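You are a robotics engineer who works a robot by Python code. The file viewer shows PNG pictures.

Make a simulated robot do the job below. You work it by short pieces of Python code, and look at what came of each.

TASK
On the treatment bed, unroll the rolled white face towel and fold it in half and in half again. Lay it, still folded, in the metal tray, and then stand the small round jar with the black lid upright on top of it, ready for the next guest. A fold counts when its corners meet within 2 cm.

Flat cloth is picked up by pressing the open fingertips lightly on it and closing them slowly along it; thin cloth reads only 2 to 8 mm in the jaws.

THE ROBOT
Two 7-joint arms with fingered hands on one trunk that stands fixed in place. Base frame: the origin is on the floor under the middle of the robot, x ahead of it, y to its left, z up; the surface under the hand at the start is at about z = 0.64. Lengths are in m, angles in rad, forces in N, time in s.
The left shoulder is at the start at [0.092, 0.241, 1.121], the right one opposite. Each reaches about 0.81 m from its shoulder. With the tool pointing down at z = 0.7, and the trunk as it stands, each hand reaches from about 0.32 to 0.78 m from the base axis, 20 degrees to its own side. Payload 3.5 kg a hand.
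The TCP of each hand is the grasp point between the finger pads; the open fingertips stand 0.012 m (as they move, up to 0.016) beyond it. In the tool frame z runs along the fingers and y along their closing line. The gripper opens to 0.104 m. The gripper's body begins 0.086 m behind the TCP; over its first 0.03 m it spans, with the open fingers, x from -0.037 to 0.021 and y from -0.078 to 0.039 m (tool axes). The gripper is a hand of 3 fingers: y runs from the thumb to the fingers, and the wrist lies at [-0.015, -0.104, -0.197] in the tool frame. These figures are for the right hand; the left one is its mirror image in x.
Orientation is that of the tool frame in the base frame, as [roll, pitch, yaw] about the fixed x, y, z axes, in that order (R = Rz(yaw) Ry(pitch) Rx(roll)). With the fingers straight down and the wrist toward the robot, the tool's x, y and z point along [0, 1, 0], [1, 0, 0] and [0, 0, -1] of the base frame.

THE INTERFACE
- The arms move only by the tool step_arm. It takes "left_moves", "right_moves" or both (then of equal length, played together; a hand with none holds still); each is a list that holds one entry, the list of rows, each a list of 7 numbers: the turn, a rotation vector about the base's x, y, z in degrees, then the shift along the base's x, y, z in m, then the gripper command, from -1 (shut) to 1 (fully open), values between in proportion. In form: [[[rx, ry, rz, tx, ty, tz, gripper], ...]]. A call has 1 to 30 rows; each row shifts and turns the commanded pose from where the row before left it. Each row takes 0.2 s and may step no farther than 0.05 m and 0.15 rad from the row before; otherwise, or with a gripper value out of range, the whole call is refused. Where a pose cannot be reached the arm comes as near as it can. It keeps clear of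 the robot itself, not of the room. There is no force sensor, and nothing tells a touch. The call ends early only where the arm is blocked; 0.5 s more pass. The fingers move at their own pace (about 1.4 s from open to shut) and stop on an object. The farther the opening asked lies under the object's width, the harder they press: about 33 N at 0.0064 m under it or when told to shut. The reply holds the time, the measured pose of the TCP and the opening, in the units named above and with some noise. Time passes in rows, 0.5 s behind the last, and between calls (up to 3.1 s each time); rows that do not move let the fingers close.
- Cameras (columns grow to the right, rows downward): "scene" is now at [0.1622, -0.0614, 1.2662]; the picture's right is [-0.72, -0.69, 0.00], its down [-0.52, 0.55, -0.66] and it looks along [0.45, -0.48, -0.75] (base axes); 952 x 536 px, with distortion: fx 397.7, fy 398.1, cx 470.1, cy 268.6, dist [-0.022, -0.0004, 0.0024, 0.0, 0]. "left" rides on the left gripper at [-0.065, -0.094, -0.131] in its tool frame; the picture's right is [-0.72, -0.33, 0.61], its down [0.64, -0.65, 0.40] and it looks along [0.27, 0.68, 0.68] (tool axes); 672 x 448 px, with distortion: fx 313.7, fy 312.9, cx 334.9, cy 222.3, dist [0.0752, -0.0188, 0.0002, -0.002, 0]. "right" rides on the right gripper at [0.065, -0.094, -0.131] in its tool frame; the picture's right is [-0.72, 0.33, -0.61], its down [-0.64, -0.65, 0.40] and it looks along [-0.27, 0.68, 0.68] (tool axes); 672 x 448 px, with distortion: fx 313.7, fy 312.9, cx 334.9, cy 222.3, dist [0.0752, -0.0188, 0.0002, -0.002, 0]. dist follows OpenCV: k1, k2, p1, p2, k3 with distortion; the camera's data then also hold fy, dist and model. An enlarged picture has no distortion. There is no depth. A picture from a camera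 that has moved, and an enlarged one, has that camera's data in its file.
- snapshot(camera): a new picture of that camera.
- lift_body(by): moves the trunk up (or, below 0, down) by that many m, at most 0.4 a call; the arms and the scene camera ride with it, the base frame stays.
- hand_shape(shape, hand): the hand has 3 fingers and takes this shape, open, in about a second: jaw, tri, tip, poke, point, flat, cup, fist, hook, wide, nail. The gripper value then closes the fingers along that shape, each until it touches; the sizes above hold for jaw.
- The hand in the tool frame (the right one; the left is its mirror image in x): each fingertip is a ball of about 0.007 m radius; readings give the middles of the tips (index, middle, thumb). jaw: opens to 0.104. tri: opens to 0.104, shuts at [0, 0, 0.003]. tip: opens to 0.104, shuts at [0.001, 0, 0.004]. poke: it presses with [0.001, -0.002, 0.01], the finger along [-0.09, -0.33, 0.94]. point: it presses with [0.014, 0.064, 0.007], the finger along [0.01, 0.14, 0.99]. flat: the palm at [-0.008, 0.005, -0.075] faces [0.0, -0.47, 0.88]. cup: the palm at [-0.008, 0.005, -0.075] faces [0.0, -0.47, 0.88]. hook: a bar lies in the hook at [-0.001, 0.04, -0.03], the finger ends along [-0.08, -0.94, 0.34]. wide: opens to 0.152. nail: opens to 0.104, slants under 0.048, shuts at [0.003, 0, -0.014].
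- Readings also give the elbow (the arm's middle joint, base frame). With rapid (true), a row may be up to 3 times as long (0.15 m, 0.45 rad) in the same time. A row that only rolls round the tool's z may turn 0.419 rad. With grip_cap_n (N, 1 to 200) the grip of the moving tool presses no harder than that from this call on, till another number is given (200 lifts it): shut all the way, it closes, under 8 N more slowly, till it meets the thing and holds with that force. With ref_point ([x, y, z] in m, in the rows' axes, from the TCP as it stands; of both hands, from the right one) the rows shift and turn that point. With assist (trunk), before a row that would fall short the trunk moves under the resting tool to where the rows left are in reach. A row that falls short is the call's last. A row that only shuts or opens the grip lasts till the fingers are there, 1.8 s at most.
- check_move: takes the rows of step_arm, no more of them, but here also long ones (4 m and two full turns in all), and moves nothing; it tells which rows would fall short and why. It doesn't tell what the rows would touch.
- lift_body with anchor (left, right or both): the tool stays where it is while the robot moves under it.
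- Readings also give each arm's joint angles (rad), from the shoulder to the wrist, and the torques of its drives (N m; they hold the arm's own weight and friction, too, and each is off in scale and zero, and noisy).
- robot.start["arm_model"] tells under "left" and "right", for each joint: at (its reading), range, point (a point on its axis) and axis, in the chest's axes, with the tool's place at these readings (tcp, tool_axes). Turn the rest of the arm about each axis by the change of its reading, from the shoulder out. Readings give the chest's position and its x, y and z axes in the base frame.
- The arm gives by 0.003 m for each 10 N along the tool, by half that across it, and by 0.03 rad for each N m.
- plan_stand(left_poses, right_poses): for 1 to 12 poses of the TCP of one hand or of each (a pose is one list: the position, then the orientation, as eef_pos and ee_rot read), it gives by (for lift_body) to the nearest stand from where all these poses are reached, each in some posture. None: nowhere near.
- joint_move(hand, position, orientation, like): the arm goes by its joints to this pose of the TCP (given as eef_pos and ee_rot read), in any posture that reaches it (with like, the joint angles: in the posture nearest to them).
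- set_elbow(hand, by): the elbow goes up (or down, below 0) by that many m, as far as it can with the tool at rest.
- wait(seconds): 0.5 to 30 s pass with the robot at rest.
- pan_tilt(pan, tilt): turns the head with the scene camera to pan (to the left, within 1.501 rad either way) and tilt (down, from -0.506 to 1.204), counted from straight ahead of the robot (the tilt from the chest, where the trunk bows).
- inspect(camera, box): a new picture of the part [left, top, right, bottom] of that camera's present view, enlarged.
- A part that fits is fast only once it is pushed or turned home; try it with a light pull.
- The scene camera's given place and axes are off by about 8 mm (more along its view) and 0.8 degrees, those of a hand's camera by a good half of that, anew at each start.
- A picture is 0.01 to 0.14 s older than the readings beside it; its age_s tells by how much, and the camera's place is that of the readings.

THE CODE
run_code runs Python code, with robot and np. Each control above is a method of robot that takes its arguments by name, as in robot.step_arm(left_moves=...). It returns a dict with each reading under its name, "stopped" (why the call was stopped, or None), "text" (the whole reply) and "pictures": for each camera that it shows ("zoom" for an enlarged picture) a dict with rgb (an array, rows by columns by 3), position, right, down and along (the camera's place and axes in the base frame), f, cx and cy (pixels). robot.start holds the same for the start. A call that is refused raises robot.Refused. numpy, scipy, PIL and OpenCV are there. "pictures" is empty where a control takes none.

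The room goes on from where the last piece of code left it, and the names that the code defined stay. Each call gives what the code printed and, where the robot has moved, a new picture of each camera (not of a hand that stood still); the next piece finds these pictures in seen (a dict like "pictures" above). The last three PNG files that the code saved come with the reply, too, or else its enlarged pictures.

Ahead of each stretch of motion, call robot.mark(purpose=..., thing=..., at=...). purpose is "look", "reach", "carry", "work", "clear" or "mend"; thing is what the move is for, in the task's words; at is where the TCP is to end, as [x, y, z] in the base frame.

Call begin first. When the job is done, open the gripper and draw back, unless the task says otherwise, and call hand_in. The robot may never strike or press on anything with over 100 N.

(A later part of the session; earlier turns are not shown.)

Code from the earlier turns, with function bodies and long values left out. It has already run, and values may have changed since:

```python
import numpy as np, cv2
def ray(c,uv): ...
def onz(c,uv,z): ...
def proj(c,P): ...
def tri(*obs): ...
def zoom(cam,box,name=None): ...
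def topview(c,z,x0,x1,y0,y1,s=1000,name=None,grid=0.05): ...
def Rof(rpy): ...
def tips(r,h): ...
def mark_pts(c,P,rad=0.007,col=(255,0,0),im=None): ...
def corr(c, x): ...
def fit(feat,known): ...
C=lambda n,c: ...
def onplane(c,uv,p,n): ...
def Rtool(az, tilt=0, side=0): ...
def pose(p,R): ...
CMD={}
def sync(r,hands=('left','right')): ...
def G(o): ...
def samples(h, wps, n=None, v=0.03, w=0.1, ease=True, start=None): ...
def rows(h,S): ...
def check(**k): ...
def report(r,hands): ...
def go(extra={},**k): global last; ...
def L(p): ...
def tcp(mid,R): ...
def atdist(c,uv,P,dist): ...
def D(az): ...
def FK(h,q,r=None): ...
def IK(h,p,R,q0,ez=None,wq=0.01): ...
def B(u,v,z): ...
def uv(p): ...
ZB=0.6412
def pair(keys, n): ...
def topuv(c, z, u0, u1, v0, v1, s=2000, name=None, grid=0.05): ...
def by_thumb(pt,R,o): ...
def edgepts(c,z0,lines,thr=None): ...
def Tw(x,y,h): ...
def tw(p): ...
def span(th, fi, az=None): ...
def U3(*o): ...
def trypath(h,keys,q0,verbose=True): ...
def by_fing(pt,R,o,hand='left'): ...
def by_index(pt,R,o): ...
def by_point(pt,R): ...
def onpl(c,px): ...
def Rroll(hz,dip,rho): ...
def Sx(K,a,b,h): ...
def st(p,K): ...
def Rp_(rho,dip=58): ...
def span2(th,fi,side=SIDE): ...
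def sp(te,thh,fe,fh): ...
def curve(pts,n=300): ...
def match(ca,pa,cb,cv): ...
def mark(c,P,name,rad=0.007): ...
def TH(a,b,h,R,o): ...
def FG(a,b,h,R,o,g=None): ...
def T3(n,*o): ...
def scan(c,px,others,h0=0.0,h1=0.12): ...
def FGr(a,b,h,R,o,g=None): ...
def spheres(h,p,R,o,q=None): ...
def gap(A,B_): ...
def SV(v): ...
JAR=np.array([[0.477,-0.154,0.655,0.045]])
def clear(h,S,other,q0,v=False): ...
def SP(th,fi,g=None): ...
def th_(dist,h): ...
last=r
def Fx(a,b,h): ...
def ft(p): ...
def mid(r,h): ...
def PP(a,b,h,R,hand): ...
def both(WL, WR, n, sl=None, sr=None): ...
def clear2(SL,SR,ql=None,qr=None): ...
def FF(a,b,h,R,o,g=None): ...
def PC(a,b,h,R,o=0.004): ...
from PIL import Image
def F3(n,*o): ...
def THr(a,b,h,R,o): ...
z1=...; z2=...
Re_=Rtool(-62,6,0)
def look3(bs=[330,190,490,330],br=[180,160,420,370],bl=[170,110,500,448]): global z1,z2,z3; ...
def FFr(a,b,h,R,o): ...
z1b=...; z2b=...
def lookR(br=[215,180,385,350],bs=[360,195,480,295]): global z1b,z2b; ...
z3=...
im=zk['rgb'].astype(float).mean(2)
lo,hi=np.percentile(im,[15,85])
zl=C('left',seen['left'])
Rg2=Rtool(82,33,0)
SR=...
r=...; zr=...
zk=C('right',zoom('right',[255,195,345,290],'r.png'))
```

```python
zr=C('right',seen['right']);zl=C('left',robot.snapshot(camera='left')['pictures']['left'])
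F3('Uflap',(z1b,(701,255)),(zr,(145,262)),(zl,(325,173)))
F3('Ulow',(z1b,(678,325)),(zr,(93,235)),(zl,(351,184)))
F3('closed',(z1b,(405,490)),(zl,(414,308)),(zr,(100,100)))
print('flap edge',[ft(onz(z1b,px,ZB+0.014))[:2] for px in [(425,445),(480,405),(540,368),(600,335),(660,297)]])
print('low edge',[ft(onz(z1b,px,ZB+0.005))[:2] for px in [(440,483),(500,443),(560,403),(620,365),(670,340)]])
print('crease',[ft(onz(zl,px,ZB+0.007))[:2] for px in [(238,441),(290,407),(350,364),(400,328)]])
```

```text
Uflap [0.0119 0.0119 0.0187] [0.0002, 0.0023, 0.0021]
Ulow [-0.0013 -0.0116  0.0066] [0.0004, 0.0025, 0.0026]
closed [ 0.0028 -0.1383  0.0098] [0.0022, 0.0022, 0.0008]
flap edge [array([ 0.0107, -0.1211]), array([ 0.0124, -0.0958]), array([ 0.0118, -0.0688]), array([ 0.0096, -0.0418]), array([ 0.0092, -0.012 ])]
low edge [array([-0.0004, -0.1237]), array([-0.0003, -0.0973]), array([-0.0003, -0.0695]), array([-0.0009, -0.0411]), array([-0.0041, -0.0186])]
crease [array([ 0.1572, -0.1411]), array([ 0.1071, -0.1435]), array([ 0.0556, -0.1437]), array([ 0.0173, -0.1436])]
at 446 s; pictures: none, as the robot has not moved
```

```python
Rn=Rtool(70,33,0)
WR=[THr(0.03,0.03,0.046,Rtool(74,31,0),0.04),THr(0.003,-0.012,0.040,Rn,0.03),THr(0.002,-0.023,0.026,Rn,0.03),THr(0.0035,-0.024,0.0125,Rn,0.03)]
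SR=samples('right',WR,n=13)
SL=[CMD['left']]*7+samples('left',[FF(0.029,-0.096,0.030,Re_,0.04),FF(0.029,-0.096,0.018,Re_,0.04)],n=7)
SL+=samples('left',[FF(0.029,-0.117,0.0175,Re_,0.04)],n=6,start=SL[-1])
SR+=[SR[-1]]*(len(SL)-len(SR))
robot.mark(purpose='work',thing='face towel: bring the second fold\'s closed corners together',at=list(map(float,SL[-1][0])))
clear2(SL,SR)
r=check(left=SL,right=SR)
if 'every row' in r['text']:
    r=go(left=SL,right=SR);look3(br=[180,160,420,380])
```

```text
right q [ 1.42  0.79 -1.16  1.62  2.09 -0.57 -1.03] err 0.0000 jar 0.034 low 0.061
gap other 0.001 at row 11 spheres (5, 4) jar 0.145 low 0.094 q end [ 1.82  0.59 -1.53  1.78  1.28 -0.79  0.16] err 0.0000
every row is in reach
left fingertips at the last pose, as now bent (base frame): [[0.618, -0.007, 0.659], [0.633, 0.001, 0.659], [0.598, 0.044, 0.654]]
right fingertips at the last pose, as now bent (base frame): [[0.655, -0.05, 0.684], [0.671, -0.056, 0.684], [0.641, -0.108, 0.646]]
left pos [0.6095 0.0196 0.66  ] err mm [-3.5 -0.3 -1.6] rot err [-0.4  0.1 -0.5] open 0.0398 
   q [1.806, 0.595, -1.517, 1.789, 1.278, -0.789, 0.143] tau [11.37, 0.97, 6.11, 0.56, 0.28, -0.06, -0.31] elbow [0.4367, 0.3869, 0.8593]
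right pos [ 0.6504 -0.082   0.6704] err mm [ 1.2 -2.   2.7] rot err [ 0.3 -0.2  0. ] open 0.0295 
   q [1.426, 0.794, -1.155, 1.613, 2.105, -0.574, -1.04] tau [9.92, 3.01, 4.35, 0.66, -0.12, -0.01, -0.09] elbow [0.3733, -0.4374, 0.799]
t 450.7 stopped None chest [0.1594, -0.0002, 0.9261] []
left [array([ 0.0182, -0.1155,  0.0176]), array([ 0.035 , -0.1167,  0.0185]), array([ 0.0237, -0.1713,  0.0129])]
right [array([ 0.0265, -0.0521,  0.0384]), array([ 0.0388, -0.0411,  0.0378]), array([ 0.003 , -0.0233,  0.0152])]
at 451 s; pictures: scene, right, left, s.png, r.png, l.png
```

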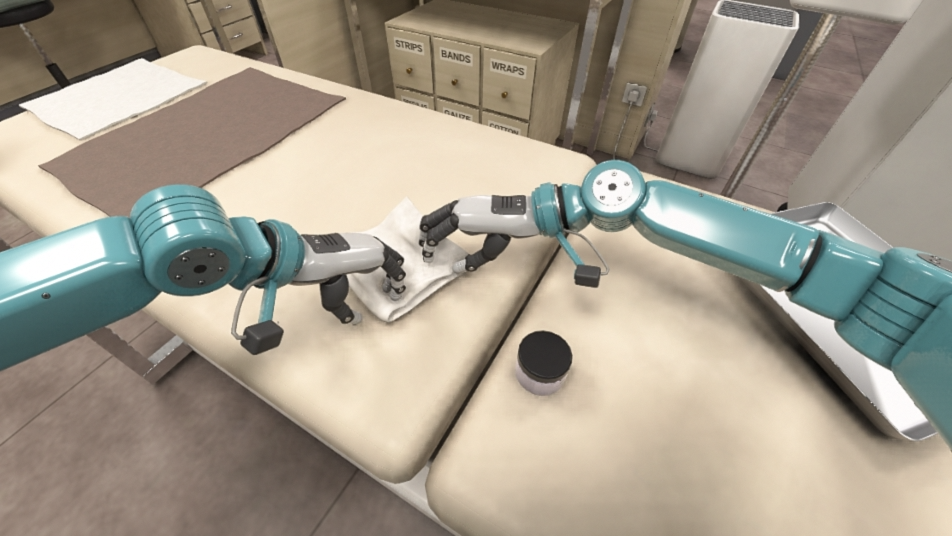

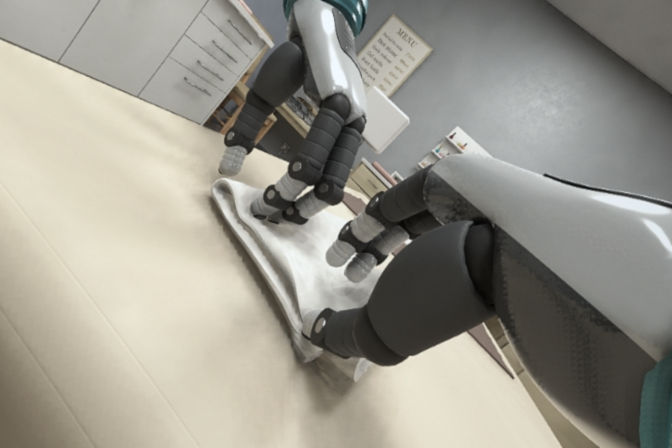

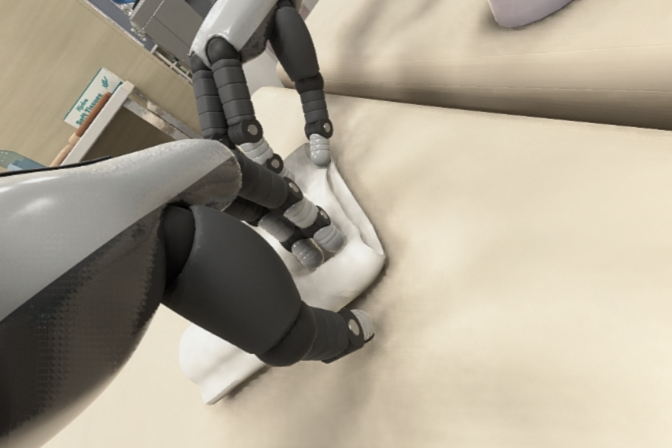

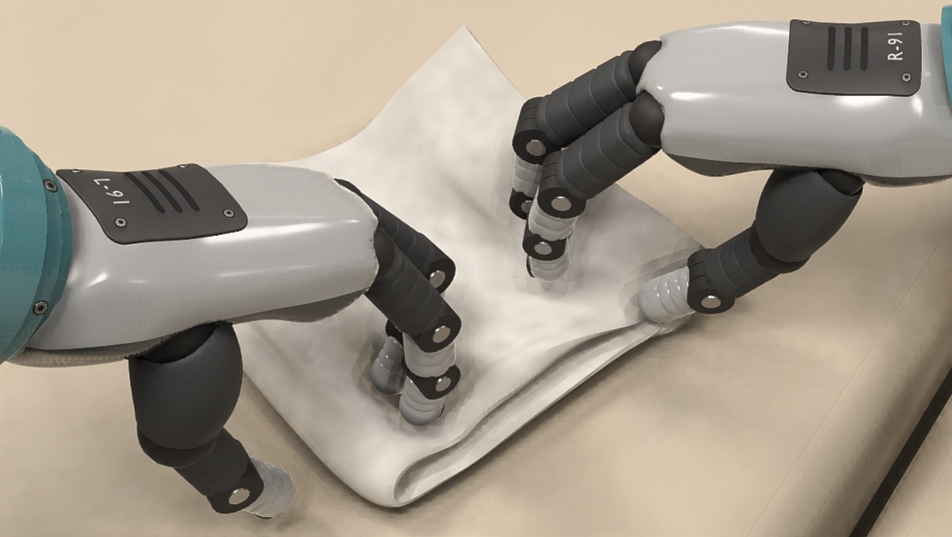

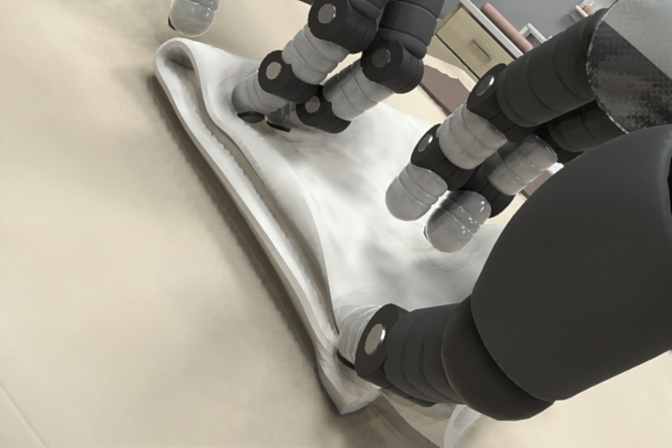

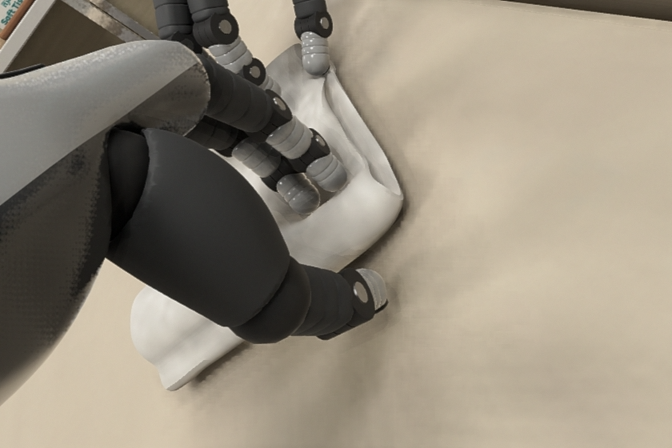

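```python
Rn=Rtool(72,36,0)
WR=[THr(0.002,-0.022,0.027,Rtool(71,34,0),0.026),THr(-0.0025,-0.019,0.026,Rn,0.022),THr(-0.0015,-0.0195,0.0115,Rn,0.022)]
SR=samples('right',WR,n=8)
SL=[CMD['left']]*5+samples('left',[FF(0.029,-0.115,0.031,Re_,0.04),FF(0.028,-0.099,0.033,Rtool(-62,8,0),0.04),FF(0.028,-0.097,0.027,Rtool(-62,8,0),0.04),FF(0.028,-0.098,0.018,Rtool(-62,8,0),0.04)],n=10)
SL+=samples('left',[FF(0.028,-0.116,0.0178,Rtool(-62,7,0),0.04)],n=6,start=SL[-1])
SR+=[SR[-1]]*(len(SL)-len(SR))
clear2(SL,SR)
r=check(left=SL,right=SR)
```

```text
right q [ 1.34  0.79 -1.07  1.58  2.2  -0.64 -1.19] err 0.0000 jar 0.036 low 0.051
gap other 0.014 at row 12 spheres (5, 4) jar 0.145 low 0.094 q end [ 1.8   0.6  -1.51  1.79  1.26 -0.78  0.15] err 0.0000
every row is in reach
left fingertips at the last pose, as now bent (base frame): [[0.616, -0.008, 0.659], [0.631, -0.001, 0.659], [0.597, 0.043, 0.654]]
right fingertips at the last pose, as now bent (base frame): [[0.647, -0.071, 0.675], [0.663, -0.075, 0.676], [0.641, -0.107, 0.65]]
at 451 s; pictures: scene
```

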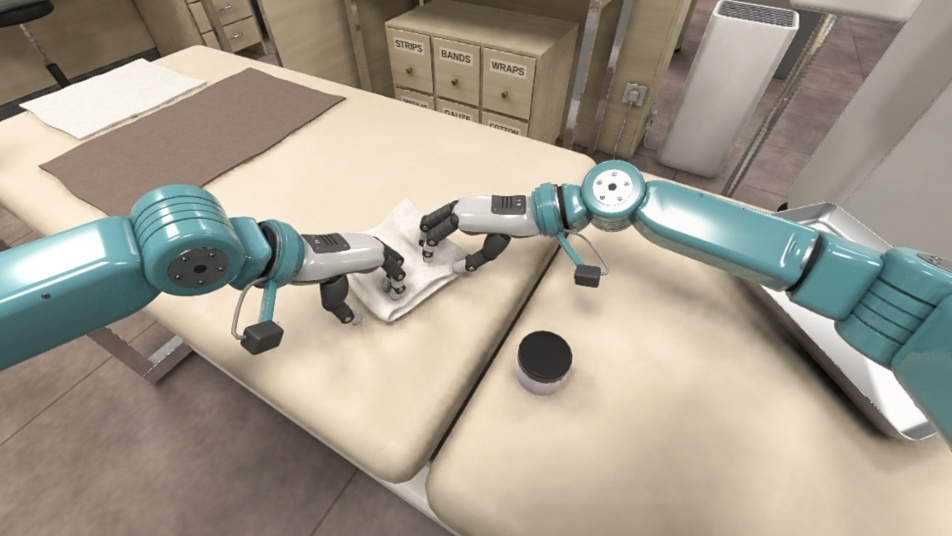

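```python
SR=samples('right',WR[:2],n=5)
robot.mark(purpose='mend',thing='face towel: re-set the pin on the lower half only',at=list(map(float,WR[-1][0])))
r=go(right=SR);look3(bs=[370,220,490,330],br=[240,240,400,400],bl=[250,110,420,290])
```

```text
right pos [ 0.6457 -0.0917  0.6797] err mm [ 1.5 -0.9 -0. ] rot err [0.1 0.  0.1] open 0.0236 
   q [1.368, 0.808, -1.065, 1.599, 2.194, -0.649, -1.15] tau [12.64, 3.14, 6.07, 2.26, 0.52, 0.32, 0.1] elbow [0.3665, -0.4412, 0.7873]
t 452.3 stopped None chest [0.1597, -0.0002, 0.926] []
left [array([ 0.0192, -0.1162,  0.0175]), array([ 0.0362, -0.1175,  0.0173]), array([ 0.0238, -0.1717,  0.0127])]
right [array([ 0.0149, -0.044 ,  0.0458]), array([ 0.0268, -0.032 ,  0.0456]), array([-0.0025, -0.0181,  0.0261])]
at 452 s; pictures: scene, right, s.png, r.png, l.png
```

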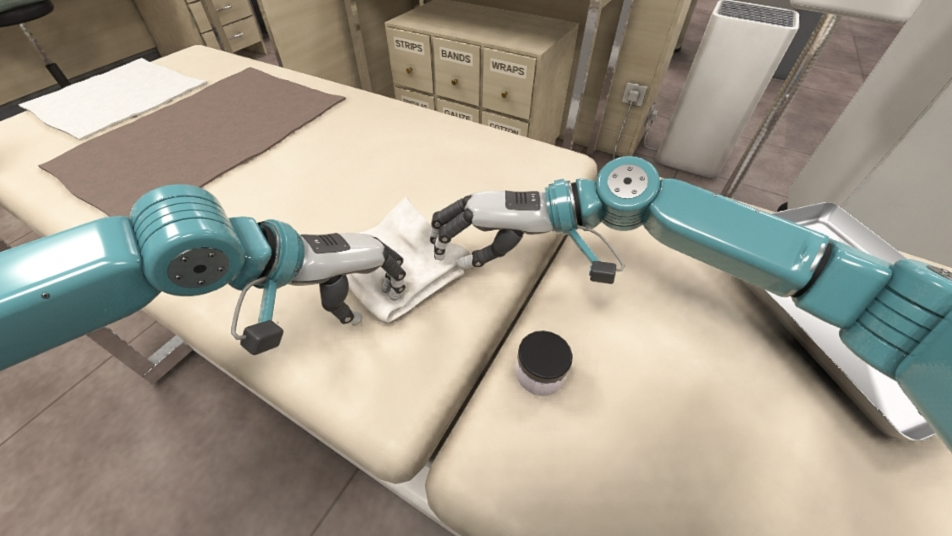

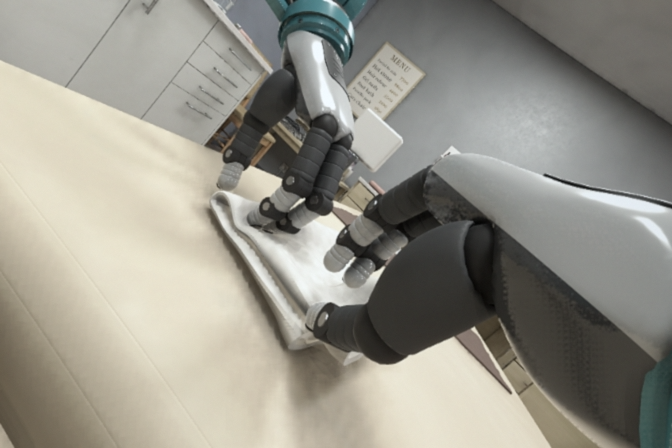

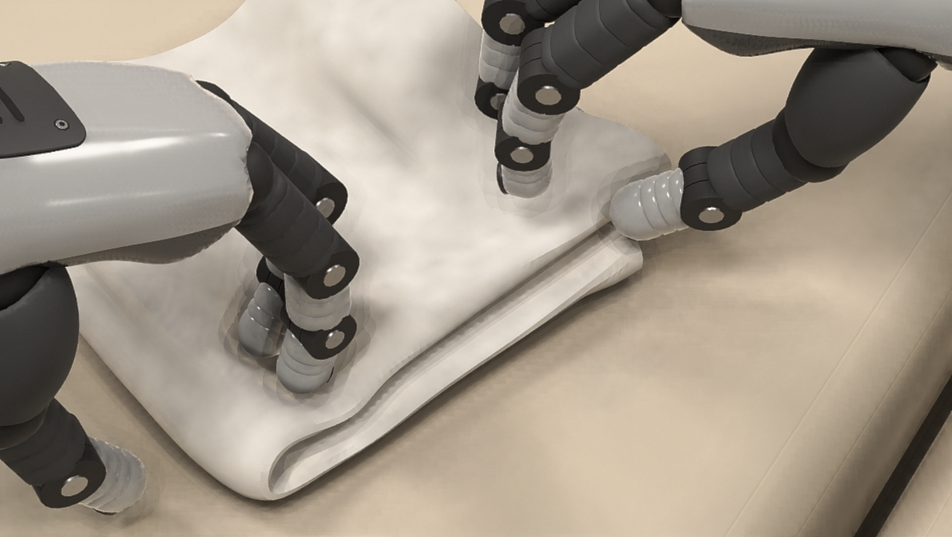

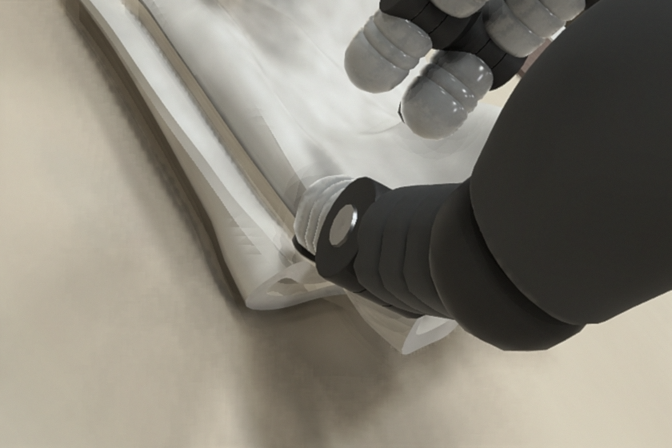

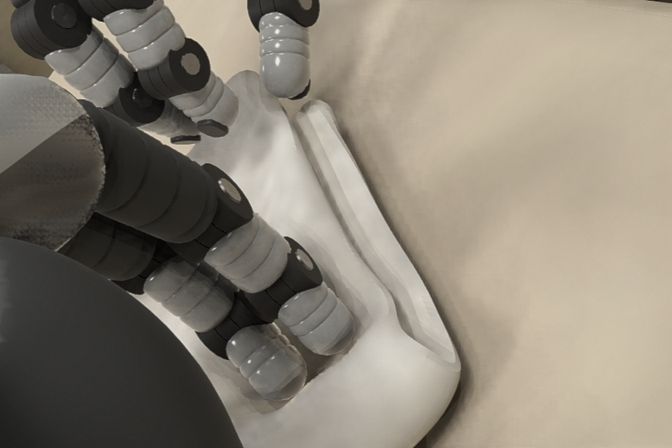

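```python
F3('Uflap',(z1,(665,165)),(z2,(406,348)),(z3,(248,74)))
F3('Ulow',(z1,(639,260)),(z2,(250,303)),(z3,(318,104)))
F3('closed',(z1,(275,494)),(z3,(456,365)))
print('flap edge',[ft(onz(z1,px,ZB+0.014))[:2] for px in [(300,440),(380,385),(470,318),(550,260),(610,222)]])
print('low edge',[ft(onz(z1,px,ZB+0.005))[:2] for px in [(320,470),(400,408),(500,340),(580,292),(630,272)]])
```

```text
Uflap [0.0111 0.0045 0.021 ] [0.0013, 0.0017, 0.0025]
Ulow [-0.0017 -0.0173  0.0058] [0.0003, 0.0017, 0.0018]
closed [ 0.002  -0.1393  0.0018] [0.0009, 0.0009]
flap edge [array([ 0.0046, -0.1277]), array([ 0.0053, -0.1018]), array([ 0.0077, -0.0702]), array([ 0.0095, -0.0408]), array([ 0.0092, -0.0191])]
low edge [array([-0.0006, -0.1266]), array([ 0.0018, -0.0991]), array([ 0.0023, -0.0649]), array([ 0.0009, -0.0373]), array([-0.0027, -0.022 ])]
at 452 s; pictures: none, as the robot has not moved
```

```python
SR=samples('right',[THr(-0.0005,-0.025,0.022,Rn,0.022),THr(0.0005,-0.026,0.0108,Rn,0.022)],n=5)
Rf=Rtool(-62,8,0)
SL=[CMD['left']]*2+samples('left',[FF(0.028,-0.115,0.031,Re_,0.04),FF(0.025,-0.102,0.033,Rf,0.04),FF(0.0245,-0.100,0.027,Rf,0.04),FF(0.0245,-0.101,0.018,Rf,0.04)],n=9)
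SL+=samples('left',[FF(0.0245,-0.119,0.0178,Rf,0.04)],n=6,start=SL[-1])
SR+=[SR[-1]]*(len(SL)-len(SR))
def mingap(SL,SR):
    ql=np.array(last['left_joint angles']);qr=np.array(last['right_joint angles']);m=9;j=9
    for a,b in zip(SL,SR):
        ql=IK('left',a[0],a[1],ql)[0];qr=IK('right',b[0],b[1],qr)[0]
        A=spheres('left',a[0],a[1],max((a[2]+1)*0.052,0.006),ql);Bq=spheres('right',b[0],b[1],max((b[2]+1)*0.052,0.006),qr)
        m=min(m,gap(A,Bq));j=min(j,gap(A,JAR),gap(Bq,JAR))
    print('gap %.3f jar %.3f'%(m,j));return min(m,j)
r=check(left=SL,right=SR)
if 'every row' in r['text'] and mingap(SL,SR)>0.008:
    robot.mark(purpose='work',thing='face towel: bring the second fold\'s closed corners together',at=list(map(float,SL[-1][0])))
    r=go(left=SL,right=SR);look3(bs=[350,190,490,330],br=[200,180,420,400],bl=[230,110,430,310])
```

```text
every row is in reach
left fingertips at the last pose, as now bent (base frame): [[0.613, -0.007, 0.659], [0.627, 0.002, 0.659], [0.593, 0.044, 0.653]]
right fingertips at the last pose, as now bent (base frame): [[0.644, -0.067, 0.672], [0.661, -0.072, 0.672], [0.641, -0.098, 0.653]]
gap 0.010 jar 0.031
left pos [0.6053 0.019  0.6605] err mm [-2.8 -0.7 -0.5] rot err [ 0.   0.1 -0.5] open 0.04 
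   q [1.791, 0.62, -1.517, 1.826, 1.243, -0.759, 0.166] tau [11.93, 1.2, 6.7, 0.52, 0.16, 0.18, -0.32] elbow [0.4306, 0.3937, 0.8598]
right pos [ 0.6442 -0.0842  0.6663] err mm [ 0.4 -1.   1.8] rot err [0.1 0.1 0.1] open 0.0244 
   q [1.354, 0.787, -1.089, 1.583, 2.206, -0.625, -1.185] tau [10.75, 3.65, 5.15, 1.26, 0.12, 0.18, -0.05] elbow [0.3674, -0.4378, 0.7841]
t 456.2 stopped None chest [0.1595, -0.0002, 0.9263] []
left [array([ 0.015 , -0.1173,  0.019 ]), array([ 0.0319, -0.1174,  0.0184]), array([ 0.0197, -0.1726,  0.0126])]
right [array([ 0.0168, -0.0514,  0.0324]), array([ 0.0288, -0.0393,  0.0322]), array([-0.0014, -0.0246,  0.0121])]
at 457 s; pictures: scene, right, left, s.png, r.png, l.png
```

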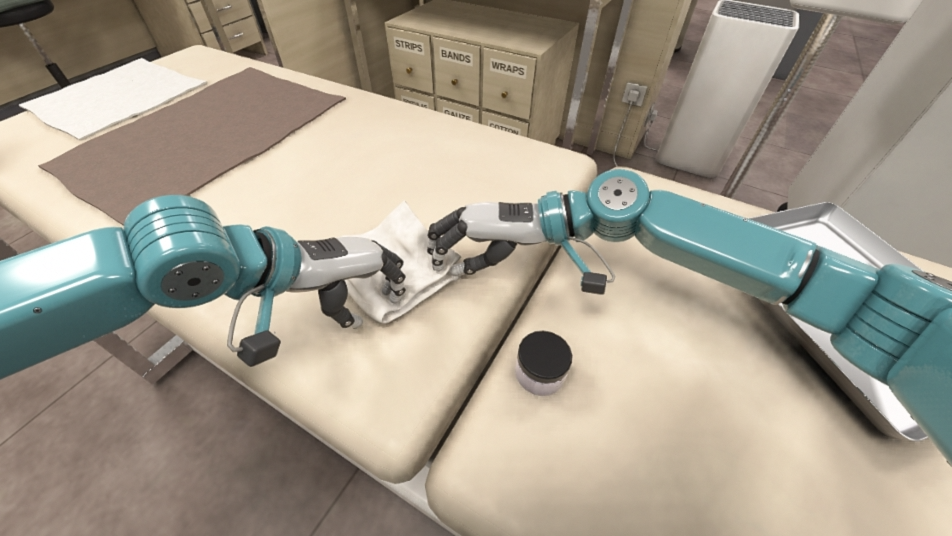

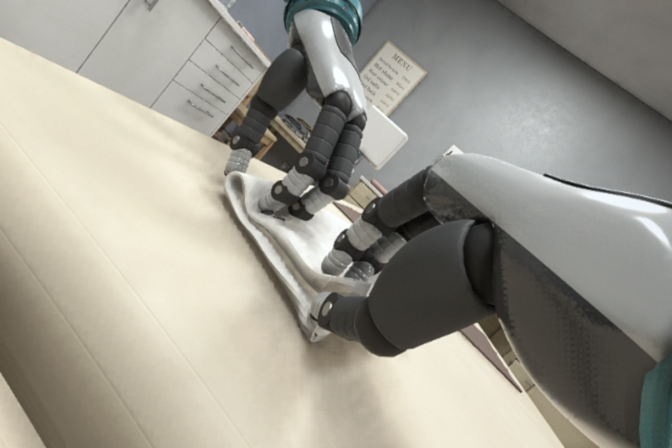

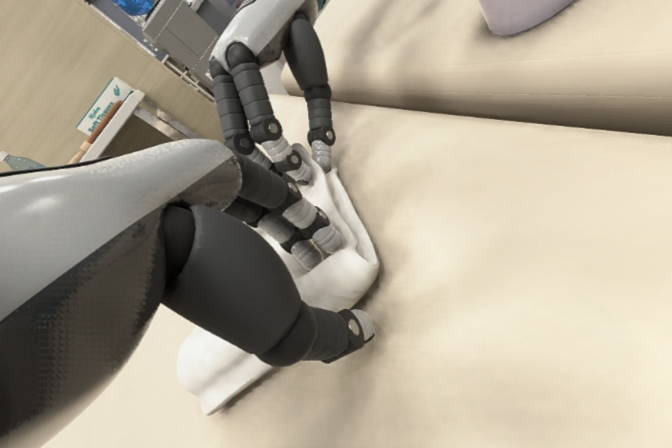

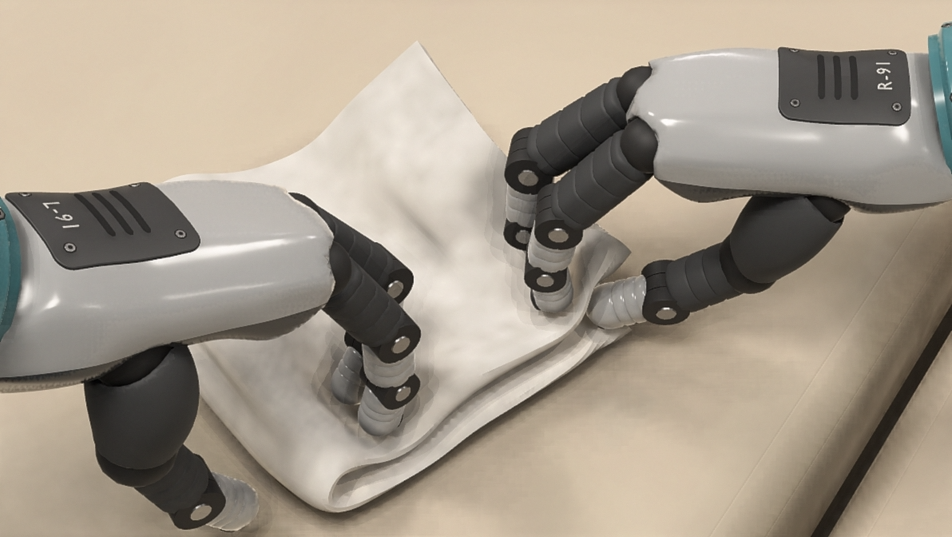

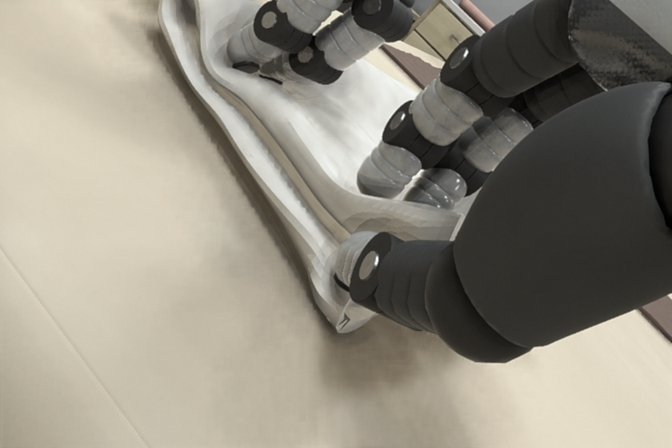

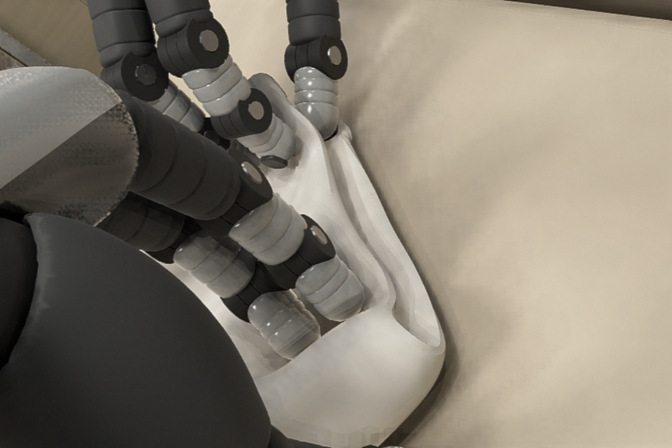

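```python
F3('Uflap',(z1,(627,252)),(z3,(262,76)))
print('Ulow',ft(onz(z2,(338,328),ZB+0.003)),ft(onz(z3,(348,128),ZB+0.004)))
F3('closed',(z1,(337,505)),(z3,(441,350)))
print('K2 ray',[ft(onz(z1,(418,42),ZB+h)) for h in (0.04,0.05,0.06)])
zl=C('left',seen['left'])
print('crease',[ft(onz(zl,px,ZB+0.007))[:2] for px in [(207,414),(250,385),(345,315),(370,285)]])
```

```text
Uflap [ 0.0065 -0.018   0.0371] [0.0013, 0.0013]
Ulow [-0.0064 -0.0172  0.003 ] [-0.0013 -0.0288  0.004 ]
closed [ 0.0026 -0.1456  0.0075] [0.0003, 0.0003]
K2 ray [array([ 0.1444, -0.0082,  0.04  ]), array([ 0.1334, -0.0145,  0.05  ]), array([ 0.1224, -0.0208,  0.06  ])]
crease [array([ 0.154 , -0.1521]), array([ 0.1114, -0.1555]), array([ 0.0317, -0.1583]), array([ 0.0108, -0.1528])]
at 457 s; pictures: none, as the robot has not moved
```

```python
SL=samples('left',[FF(0.025,-0.123,0.024,Rf,0.04),FF(0.03,-0.128,0.05,Rf,0.04),FF(0.07,-0.125,0.07,Rtool(-60,6,0),0.035)],n=10)
SR=[CMD['right']]*4+samples('right',[THr(-0.007,-0.023,0.024,Rtool(72,35,0),0.03),THr(-0.004,-0.005,0.052,Rtool(74,30,0),0.04),THr(0.035,0.03,0.056,Rtool(80,22,0),0.05),THr(0.075,0.035,0.052,Rtool(82,16,0),0.05)],n=14)
SL+=[SL[-1]]*(len(SR)-len(SL))
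r=check(left=SL,right=SR)
if 'every row' in r['text'] and mingap(SL,SR)>0.008:
    robot.mark(purpose='clear',thing='face towel',at=list(map(float,SR[-1][0])))
    r=go(left=SL,right=SR);print([ft(t) for t in tips(last,'right')])
    z1=C('scene',zoom('scene',[330,180,490,330],'s.png'));z2=C('right',zoom('right',[220,180,360,320],'r.png'));z3=C('left',zoom('left',[250,130,560,448],'l.png'))
```

```text
every row is in reach
left fingertips at the last pose, as now bent (base frame): [[0.652, 0.017, 0.712], [0.666, 0.026, 0.712], [0.63, 0.067, 0.707]]
right fingertips at the last pose, as now bent (base frame): [[0.735, -0.075, 0.705], [0.752, -0.075, 0.705], [0.737, -0.099, 0.699]]
gap 0.030 jar 0.031
left pos [0.6443 0.0435 0.7132] err mm [-2.2  0.7 -1.2] rot err [ 0.1 -0.  -0.3] open 0.0361 
   q [1.909, 0.616, -1.463, 1.709, 1.445, -0.871, 0.044] tau [12.7, 0.99, 7.93, 0.4, 0.22, 0.72, -0.3] elbow [0.439, 0.393, 0.8863]
right pos [ 0.7391 -0.0882  0.7043] err mm [ 1.2 -1.3 -0.1] rot err [ 0.1 -0.1  0.2] open 0.0481 
   q [1.808, 0.372, -1.215, 0.805, 2.077, -1.189, -1.201] tau [17.24, -0.32, 4.88, 1.5, 0.6, 0.23, 0.02] elbow [0.4637, -0.3236, 0.8616]
t 461.0 stopped None chest [0.1612, 0.0007, 0.9271] []
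[array([ 0.1043, -0.0178,  0.0684]), array([ 0.1193, -0.0092,  0.0685]), array([0.075 , 0.0353, 0.0512])]
at 461 s; pictures: scene, right, left, s.png, r.png, l.png
```

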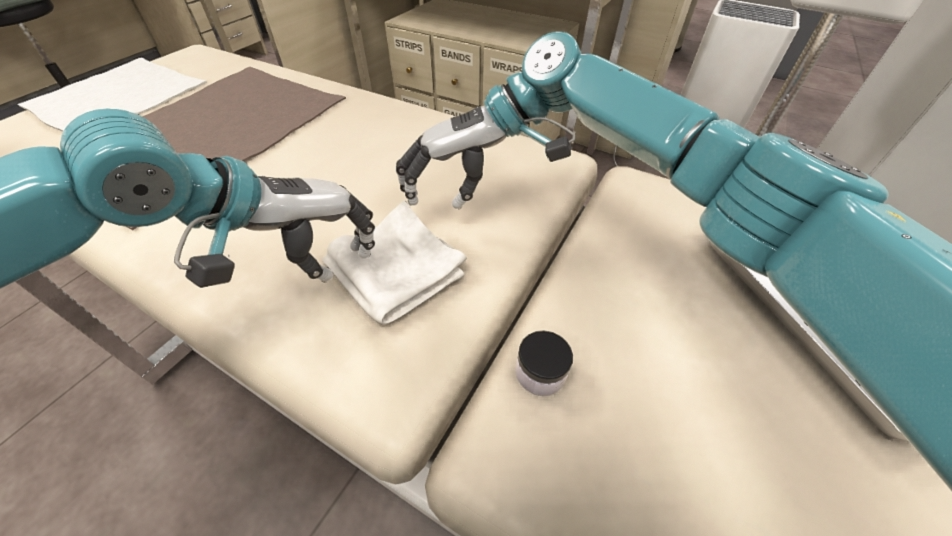

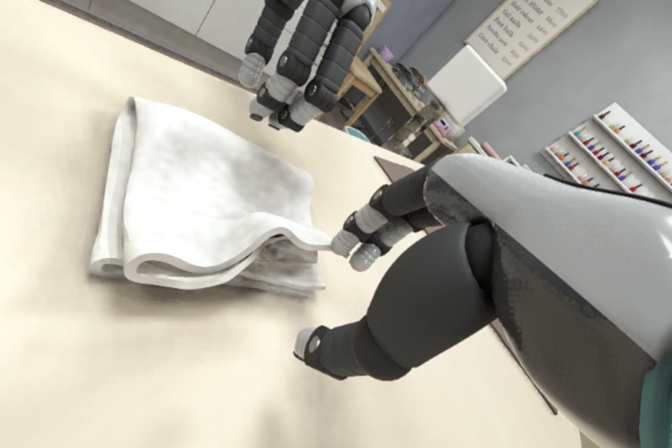

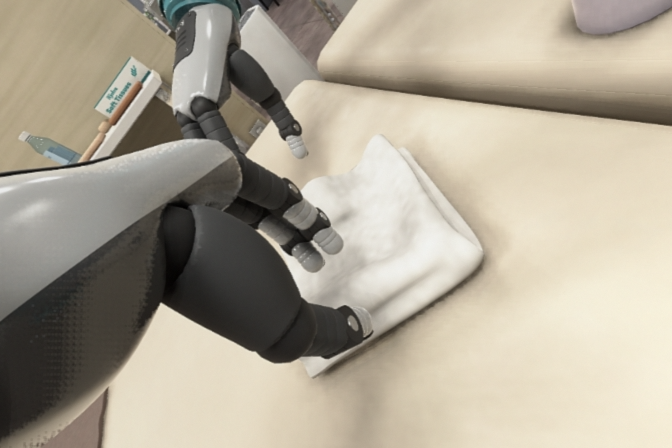

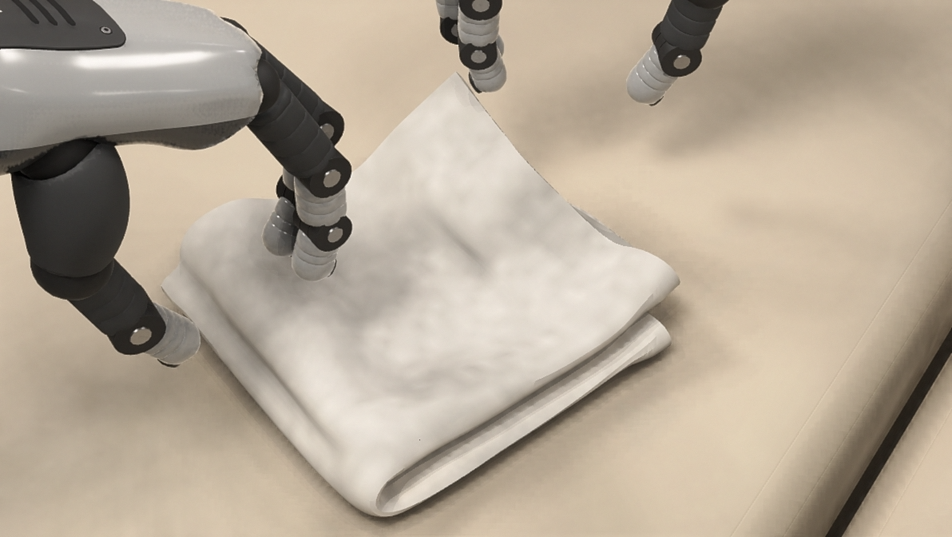

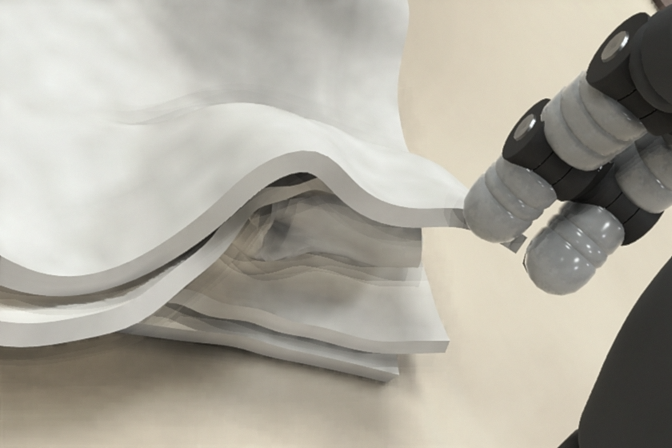

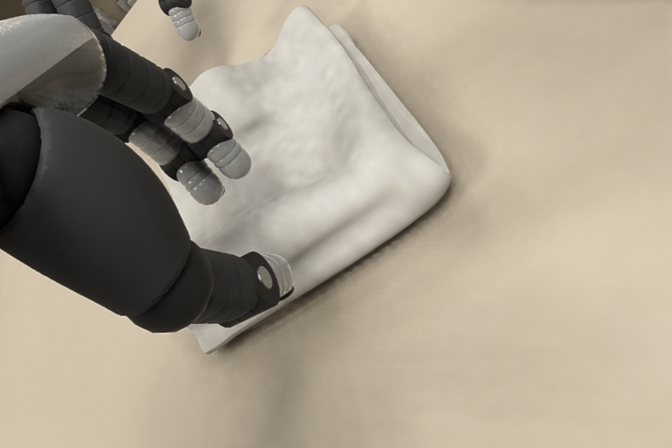

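```python
zr=C('right',seen['right']);zl=C('left',seen['left'])
F3('Uflap',(z1,(677,282)),(zr,(126,270)),(z3,(302,8)))
F3('Ulow',(z1,(668,340)),(zr,(91,268)),(z3,(337,26)))
F3('closed',(z1,(385,510)),(z3,(447,177)),(zr,(130,101)))
F3('crease open',(z1,(163,287)),(z3,(208,350)))
F3('K2',(z1,(458,74)),(z2,(523,243)))
for nm,px in [('bulge',(420,245)),('K3',(447,346)),('K1',(395,373))]:
    print(nm,[ft(onz(z2,px,ZB+h)) for h in (0.003,0.01,0.015,0.02,0.025,0.03,0.035)])
zk=C('right',zoom('right',[255,215,335,300],'r.png'))
```

```text
Uflap [ 0.0032 -0.0082  0.0274] [0.002, 0.0009, 0.0027]
Ulow [-0.0048 -0.0196  0.008 ] [0.0013, 0.0008, 0.0016]
closed [-0.0002 -0.149   0.0133] [0.003, 0.0018, 0.002]
crease open [ 0.1453 -0.1539  0.0101] [0.0004, 0.0004]
K2 [ 0.1245 -0.0198  0.0587] [0.0005, 0.0005]
bulge [array([ 0.1589, -0.0602,  0.003 ]), array([ 0.1505, -0.0542,  0.01  ]), array([ 0.1445, -0.05  ,  0.015 ]), array([ 0.1384, -0.0458,  0.02  ]), array([ 0.1323, -0.0415,  0.025 ]), array([ 0.1263, -0.0373,  0.03  ]), array([ 0.1203, -0.033 ,  0.035 ])]
K3 [array([ 0.1577, -0.0278,  0.003 ]), array([ 0.1494, -0.0232,  0.01  ]), array([ 0.1434, -0.0199,  0.015 ]), array([ 0.1374, -0.0167,  0.02  ]), array([ 0.1313, -0.0133,  0.025 ]), array([ 0.1253, -0.0101,  0.03  ]), array([ 0.1193, -0.0069,  0.035 ])]
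K1 [array([ 0.1354, -0.0179,  0.003 ]), array([ 0.128 , -0.0137,  0.01  ]), array([ 0.1226, -0.0108,  0.015 ]), array([ 0.1173, -0.0078,  0.02  ]), array([ 0.112 , -0.0049,  0.025 ]), array([ 0.1067, -0.0019,  0.03  ]), array([0.1013, 0.0011, 0.035 ])]
at 461 s; pictures: r.png
```

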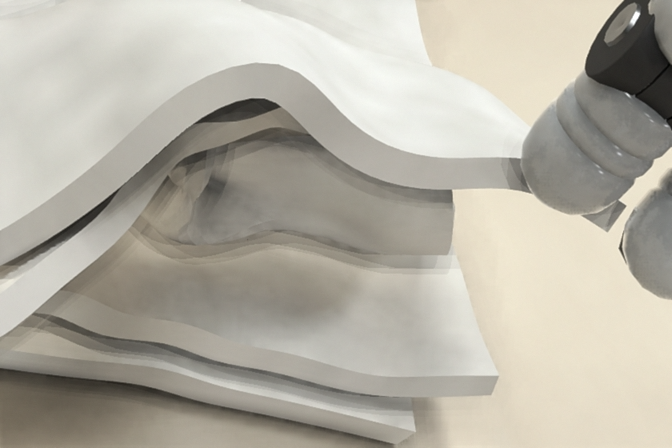

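```python
Rw=Rtool(-60,3,0)
WL=[FF(0.095,-0.14,0.052,Rw,0.025),FF(0.106,-0.147,0.028,Rw,0.02),FF(0.106,-0.148,0.0125,Rw,0.02)]
SL=samples('left',WL,n=9)
Ri=Rtool(88,26,0)
WR=[FFr(0.110,0.001,0.060,Rtool(84,20,0),0.04),FFr(0.111,0.000,0.042,Rtool(86,22,0),0.028),FFr(0.114,-0.014,0.038,Rtool(88,22,0),0.026),FFr(0.115,-0.027,0.044,Ri,0.03),FFr(0.116,-0.041,0.051,Rtool(88,30,0),0.034),FFr(0.116,-0.056,0.049,Rtool(88,32,0),0.036)]
SR=samples('right',WR,n=18)
SL+=[SL[-1]]*(len(SR)-len(SL))
print([ft(p+R@np.array([0,-(g+1)*0.026-0.007,0.003])) for p,R,g in SR[::2]+[SR[-1]]])
r=check(left=SL,right=SR)
if 'every row' in r['text'] and mingap(SL,SR)>0.008:
    robot.mark(purpose='reach',thing='face towel: inner corner with the snag',at=list(map(float,SR[-1][0])))
    r=go(left=SL,right=SR);print([ft(t) for t in tips(last,'left')]);lookR([240,190,400,370],[330,180,490,330])
```

```text
[array([0.0749, 0.0351, 0.0513]), array([0.0769, 0.04  , 0.0485]), array([0.0814, 0.0409, 0.0404]), array([0.0888, 0.0315, 0.0269]), array([0.0938, 0.0166, 0.0236]), array([0.0938, 0.0086, 0.0246]), array([0.0936, 0.0006, 0.0268]), array([ 0.0936, -0.0097,  0.0269]), array([ 0.0932, -0.019 ,  0.0237]), array([ 0.0932, -0.0206,  0.023 ])]
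every row is in reach
left fingertips at the last pose, as now bent (base frame): [[0.677, 0.048, 0.655], [0.691, 0.057, 0.655], [0.657, 0.095, 0.653]]
right fingertips at the last pose, as now bent (base frame): [[0.723, -0.013, 0.693], [0.74, -0.013, 0.694], [0.727, -0.067, 0.661]]
gap 0.046 jar 0.119
left pos [0.669  0.0733 0.6601] err mm [-3.2  0.4  1.6] rot err [ 0.   0.  -0.3] open 0.0221 
   q [1.829, 0.6, -1.491, 1.538, 1.506, -0.838, -0.159] tau [11.2, 0.26, 5.68, 0.66, 0.26, 0.21, -0.28] elbow [0.4378, 0.386, 0.8634]
right pos [ 0.7267 -0.0415  0.681 ] err mm [ 0.1 -1.6  1. ] rot err [ 0.2 -0.2 -0.2] open 0.0353 
   q [1.665, 0.239, -1.035, 0.595, 2.218, -1.257, -1.52] tau [16.62, -0.47, 4.06, 2.32, 0.86, -0.05, 0.04] elbow [0.4626, -0.2858, 0.8264]
t 465.0 stopped None chest [0.1604, 0.0005, 0.9266] []
[array([ 0.097 , -0.1475,  0.016 ]), array([ 0.114 , -0.1489,  0.0153]), array([ 0.1011, -0.1829,  0.0149])]
[array([ 0.1082, -0.0599,  0.0496]), array([ 0.1228, -0.0517,  0.0491]), array([ 0.0929, -0.0187,  0.0238])]
at 465 s; pictures: scene, right, left, r.png, s.png
```

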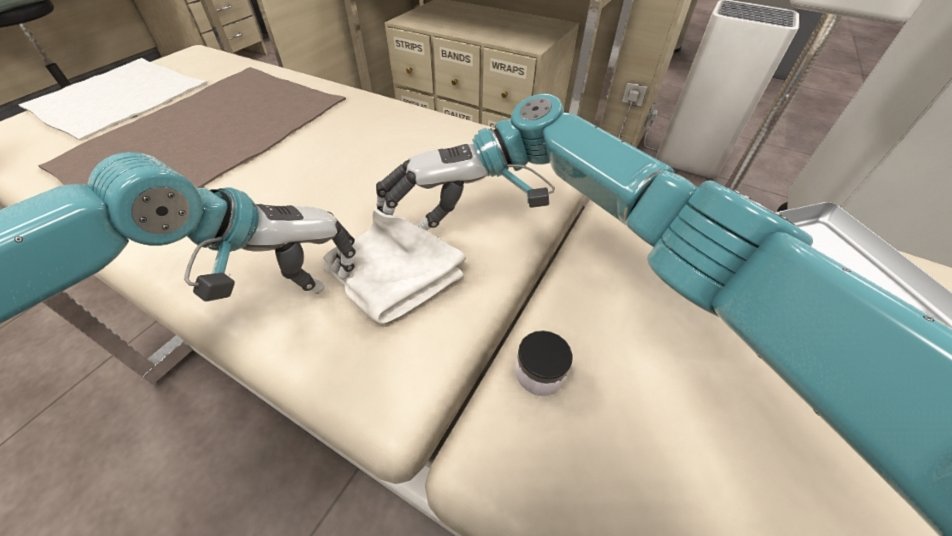

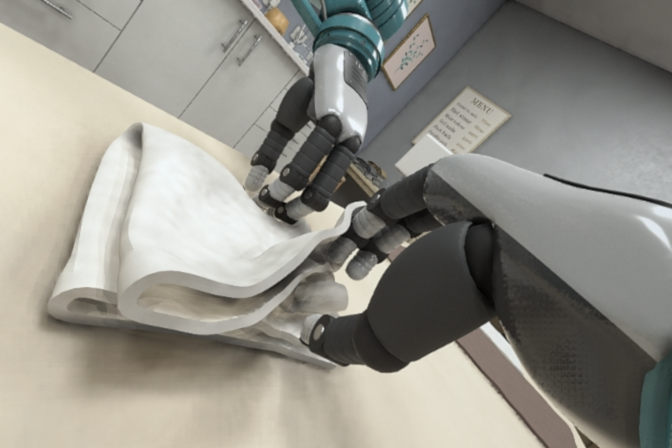

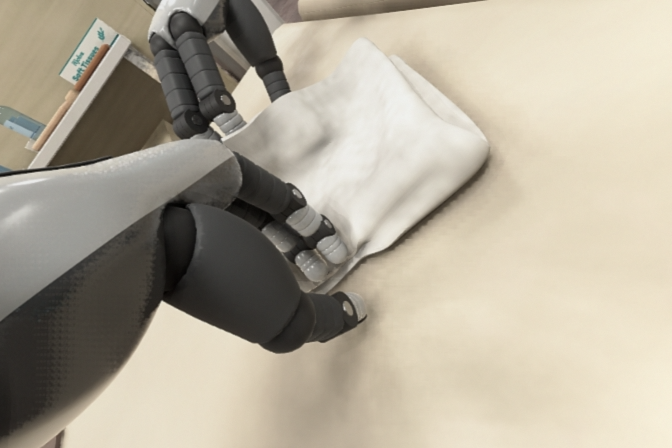

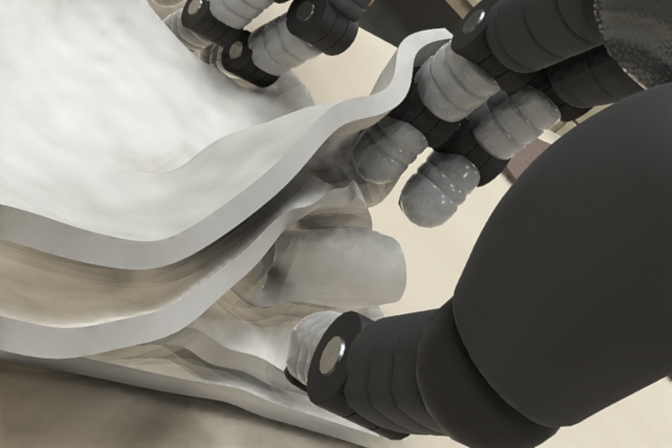

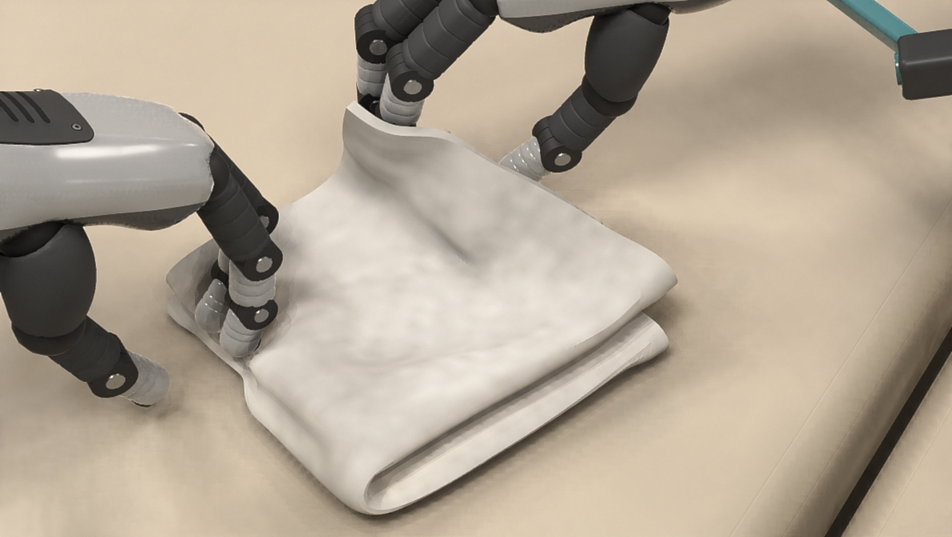

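```python
zs_=C('scene',zoom('scene',[315,230,375,300],'s.png'))
z3=C('left',zoom('left',[260,190,420,320],'l.png'))
zk=C('right',zoom('right',[280,230,380,330],'r.png'))
```

```text
at 465 s; pictures: s.png, l.png, r.png
```

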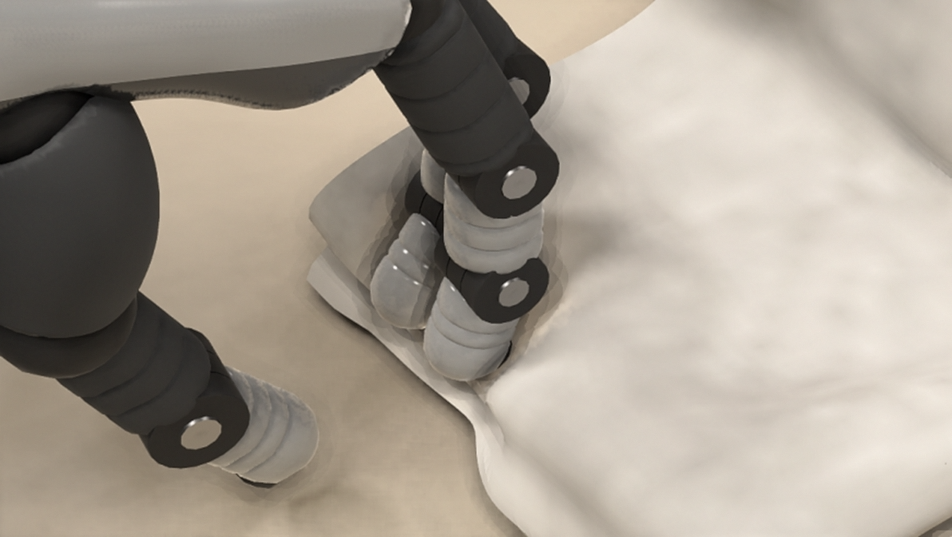

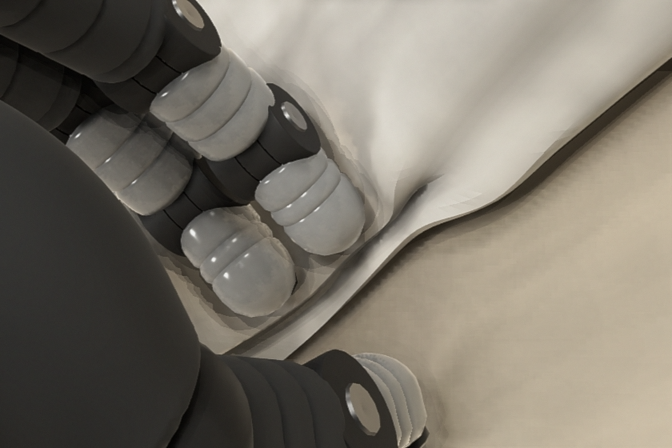

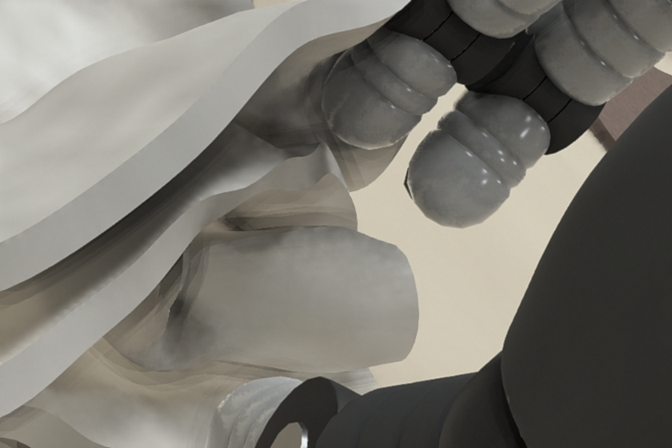

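```python
Rj=Rtool(88,30,0)
W=[THr(0.099,-0.026,0.023,Rj,0.030),THr(0.104,-0.034,0.0225,Rj,0.018),(PP(0.110,-0.043,0.028,Rj,'right')[0],Rj,G(0.008))]
SR=samples('right',W,n=7);SR+=[(SR[-1][0],Rj,-1.0)]*2
SR+=samples('right',[PP(0.112,-0.034,0.034,Rj,'right'),PP(0.114,-0.024,0.034,Rtool(86,30,0),'right')],n=7,start=SR[-1])
r=check(right=SR)
if 'every row' in r['text'] and mingap([CMD['left']]*len(SR),SR)>0.008:
    robot.mark(purpose='work',thing='face towel: draw the inner corner up to the others',at=list(map(float,SR[-1][0])))
    r=go(right=SR,extra=dict(grip_cap_n=8));print([ft(t) for t in tips(last,'left')]);lookR([230,200,390,380],[330,180,490,330]);zl=C('left',robot.snapshot(camera='left')['pictures']['left'])
```

```text
every row is in reach
right fingertips at the last pose, as now bent (base frame): [[0.74, -0.026, 0.687], [0.757, -0.028, 0.687], [0.743, -0.07, 0.663]]
gap 0.042 jar 0.113
right pos [ 0.7438 -0.0501  0.6777] err mm [ 0.9 -1.3 -0.5] rot err [ 0.2 -0.1  0. ] open 0.006 
   q [1.733, 0.143, -1.025, 0.351, 2.192, -1.318, -1.59] tau [17.66, 0.45, 3.15, 1.98, 0.71, 0.08, -0.03] elbow [0.4698, -0.2626, 0.8455]
t 468.8 stopped None chest [0.1604, 0.0008, 0.9266] []
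[array([ 0.0967, -0.1456,  0.0154]), array([ 0.1132, -0.1454,  0.0153]), array([ 0.1009, -0.1811,  0.0142])]
[array([ 0.1131, -0.0329,  0.0379]), array([ 0.1273, -0.023 ,  0.0382]), array([ 0.1087, -0.0153,  0.0292])]
at 469 s; pictures: scene, right, r.png, s.png
```

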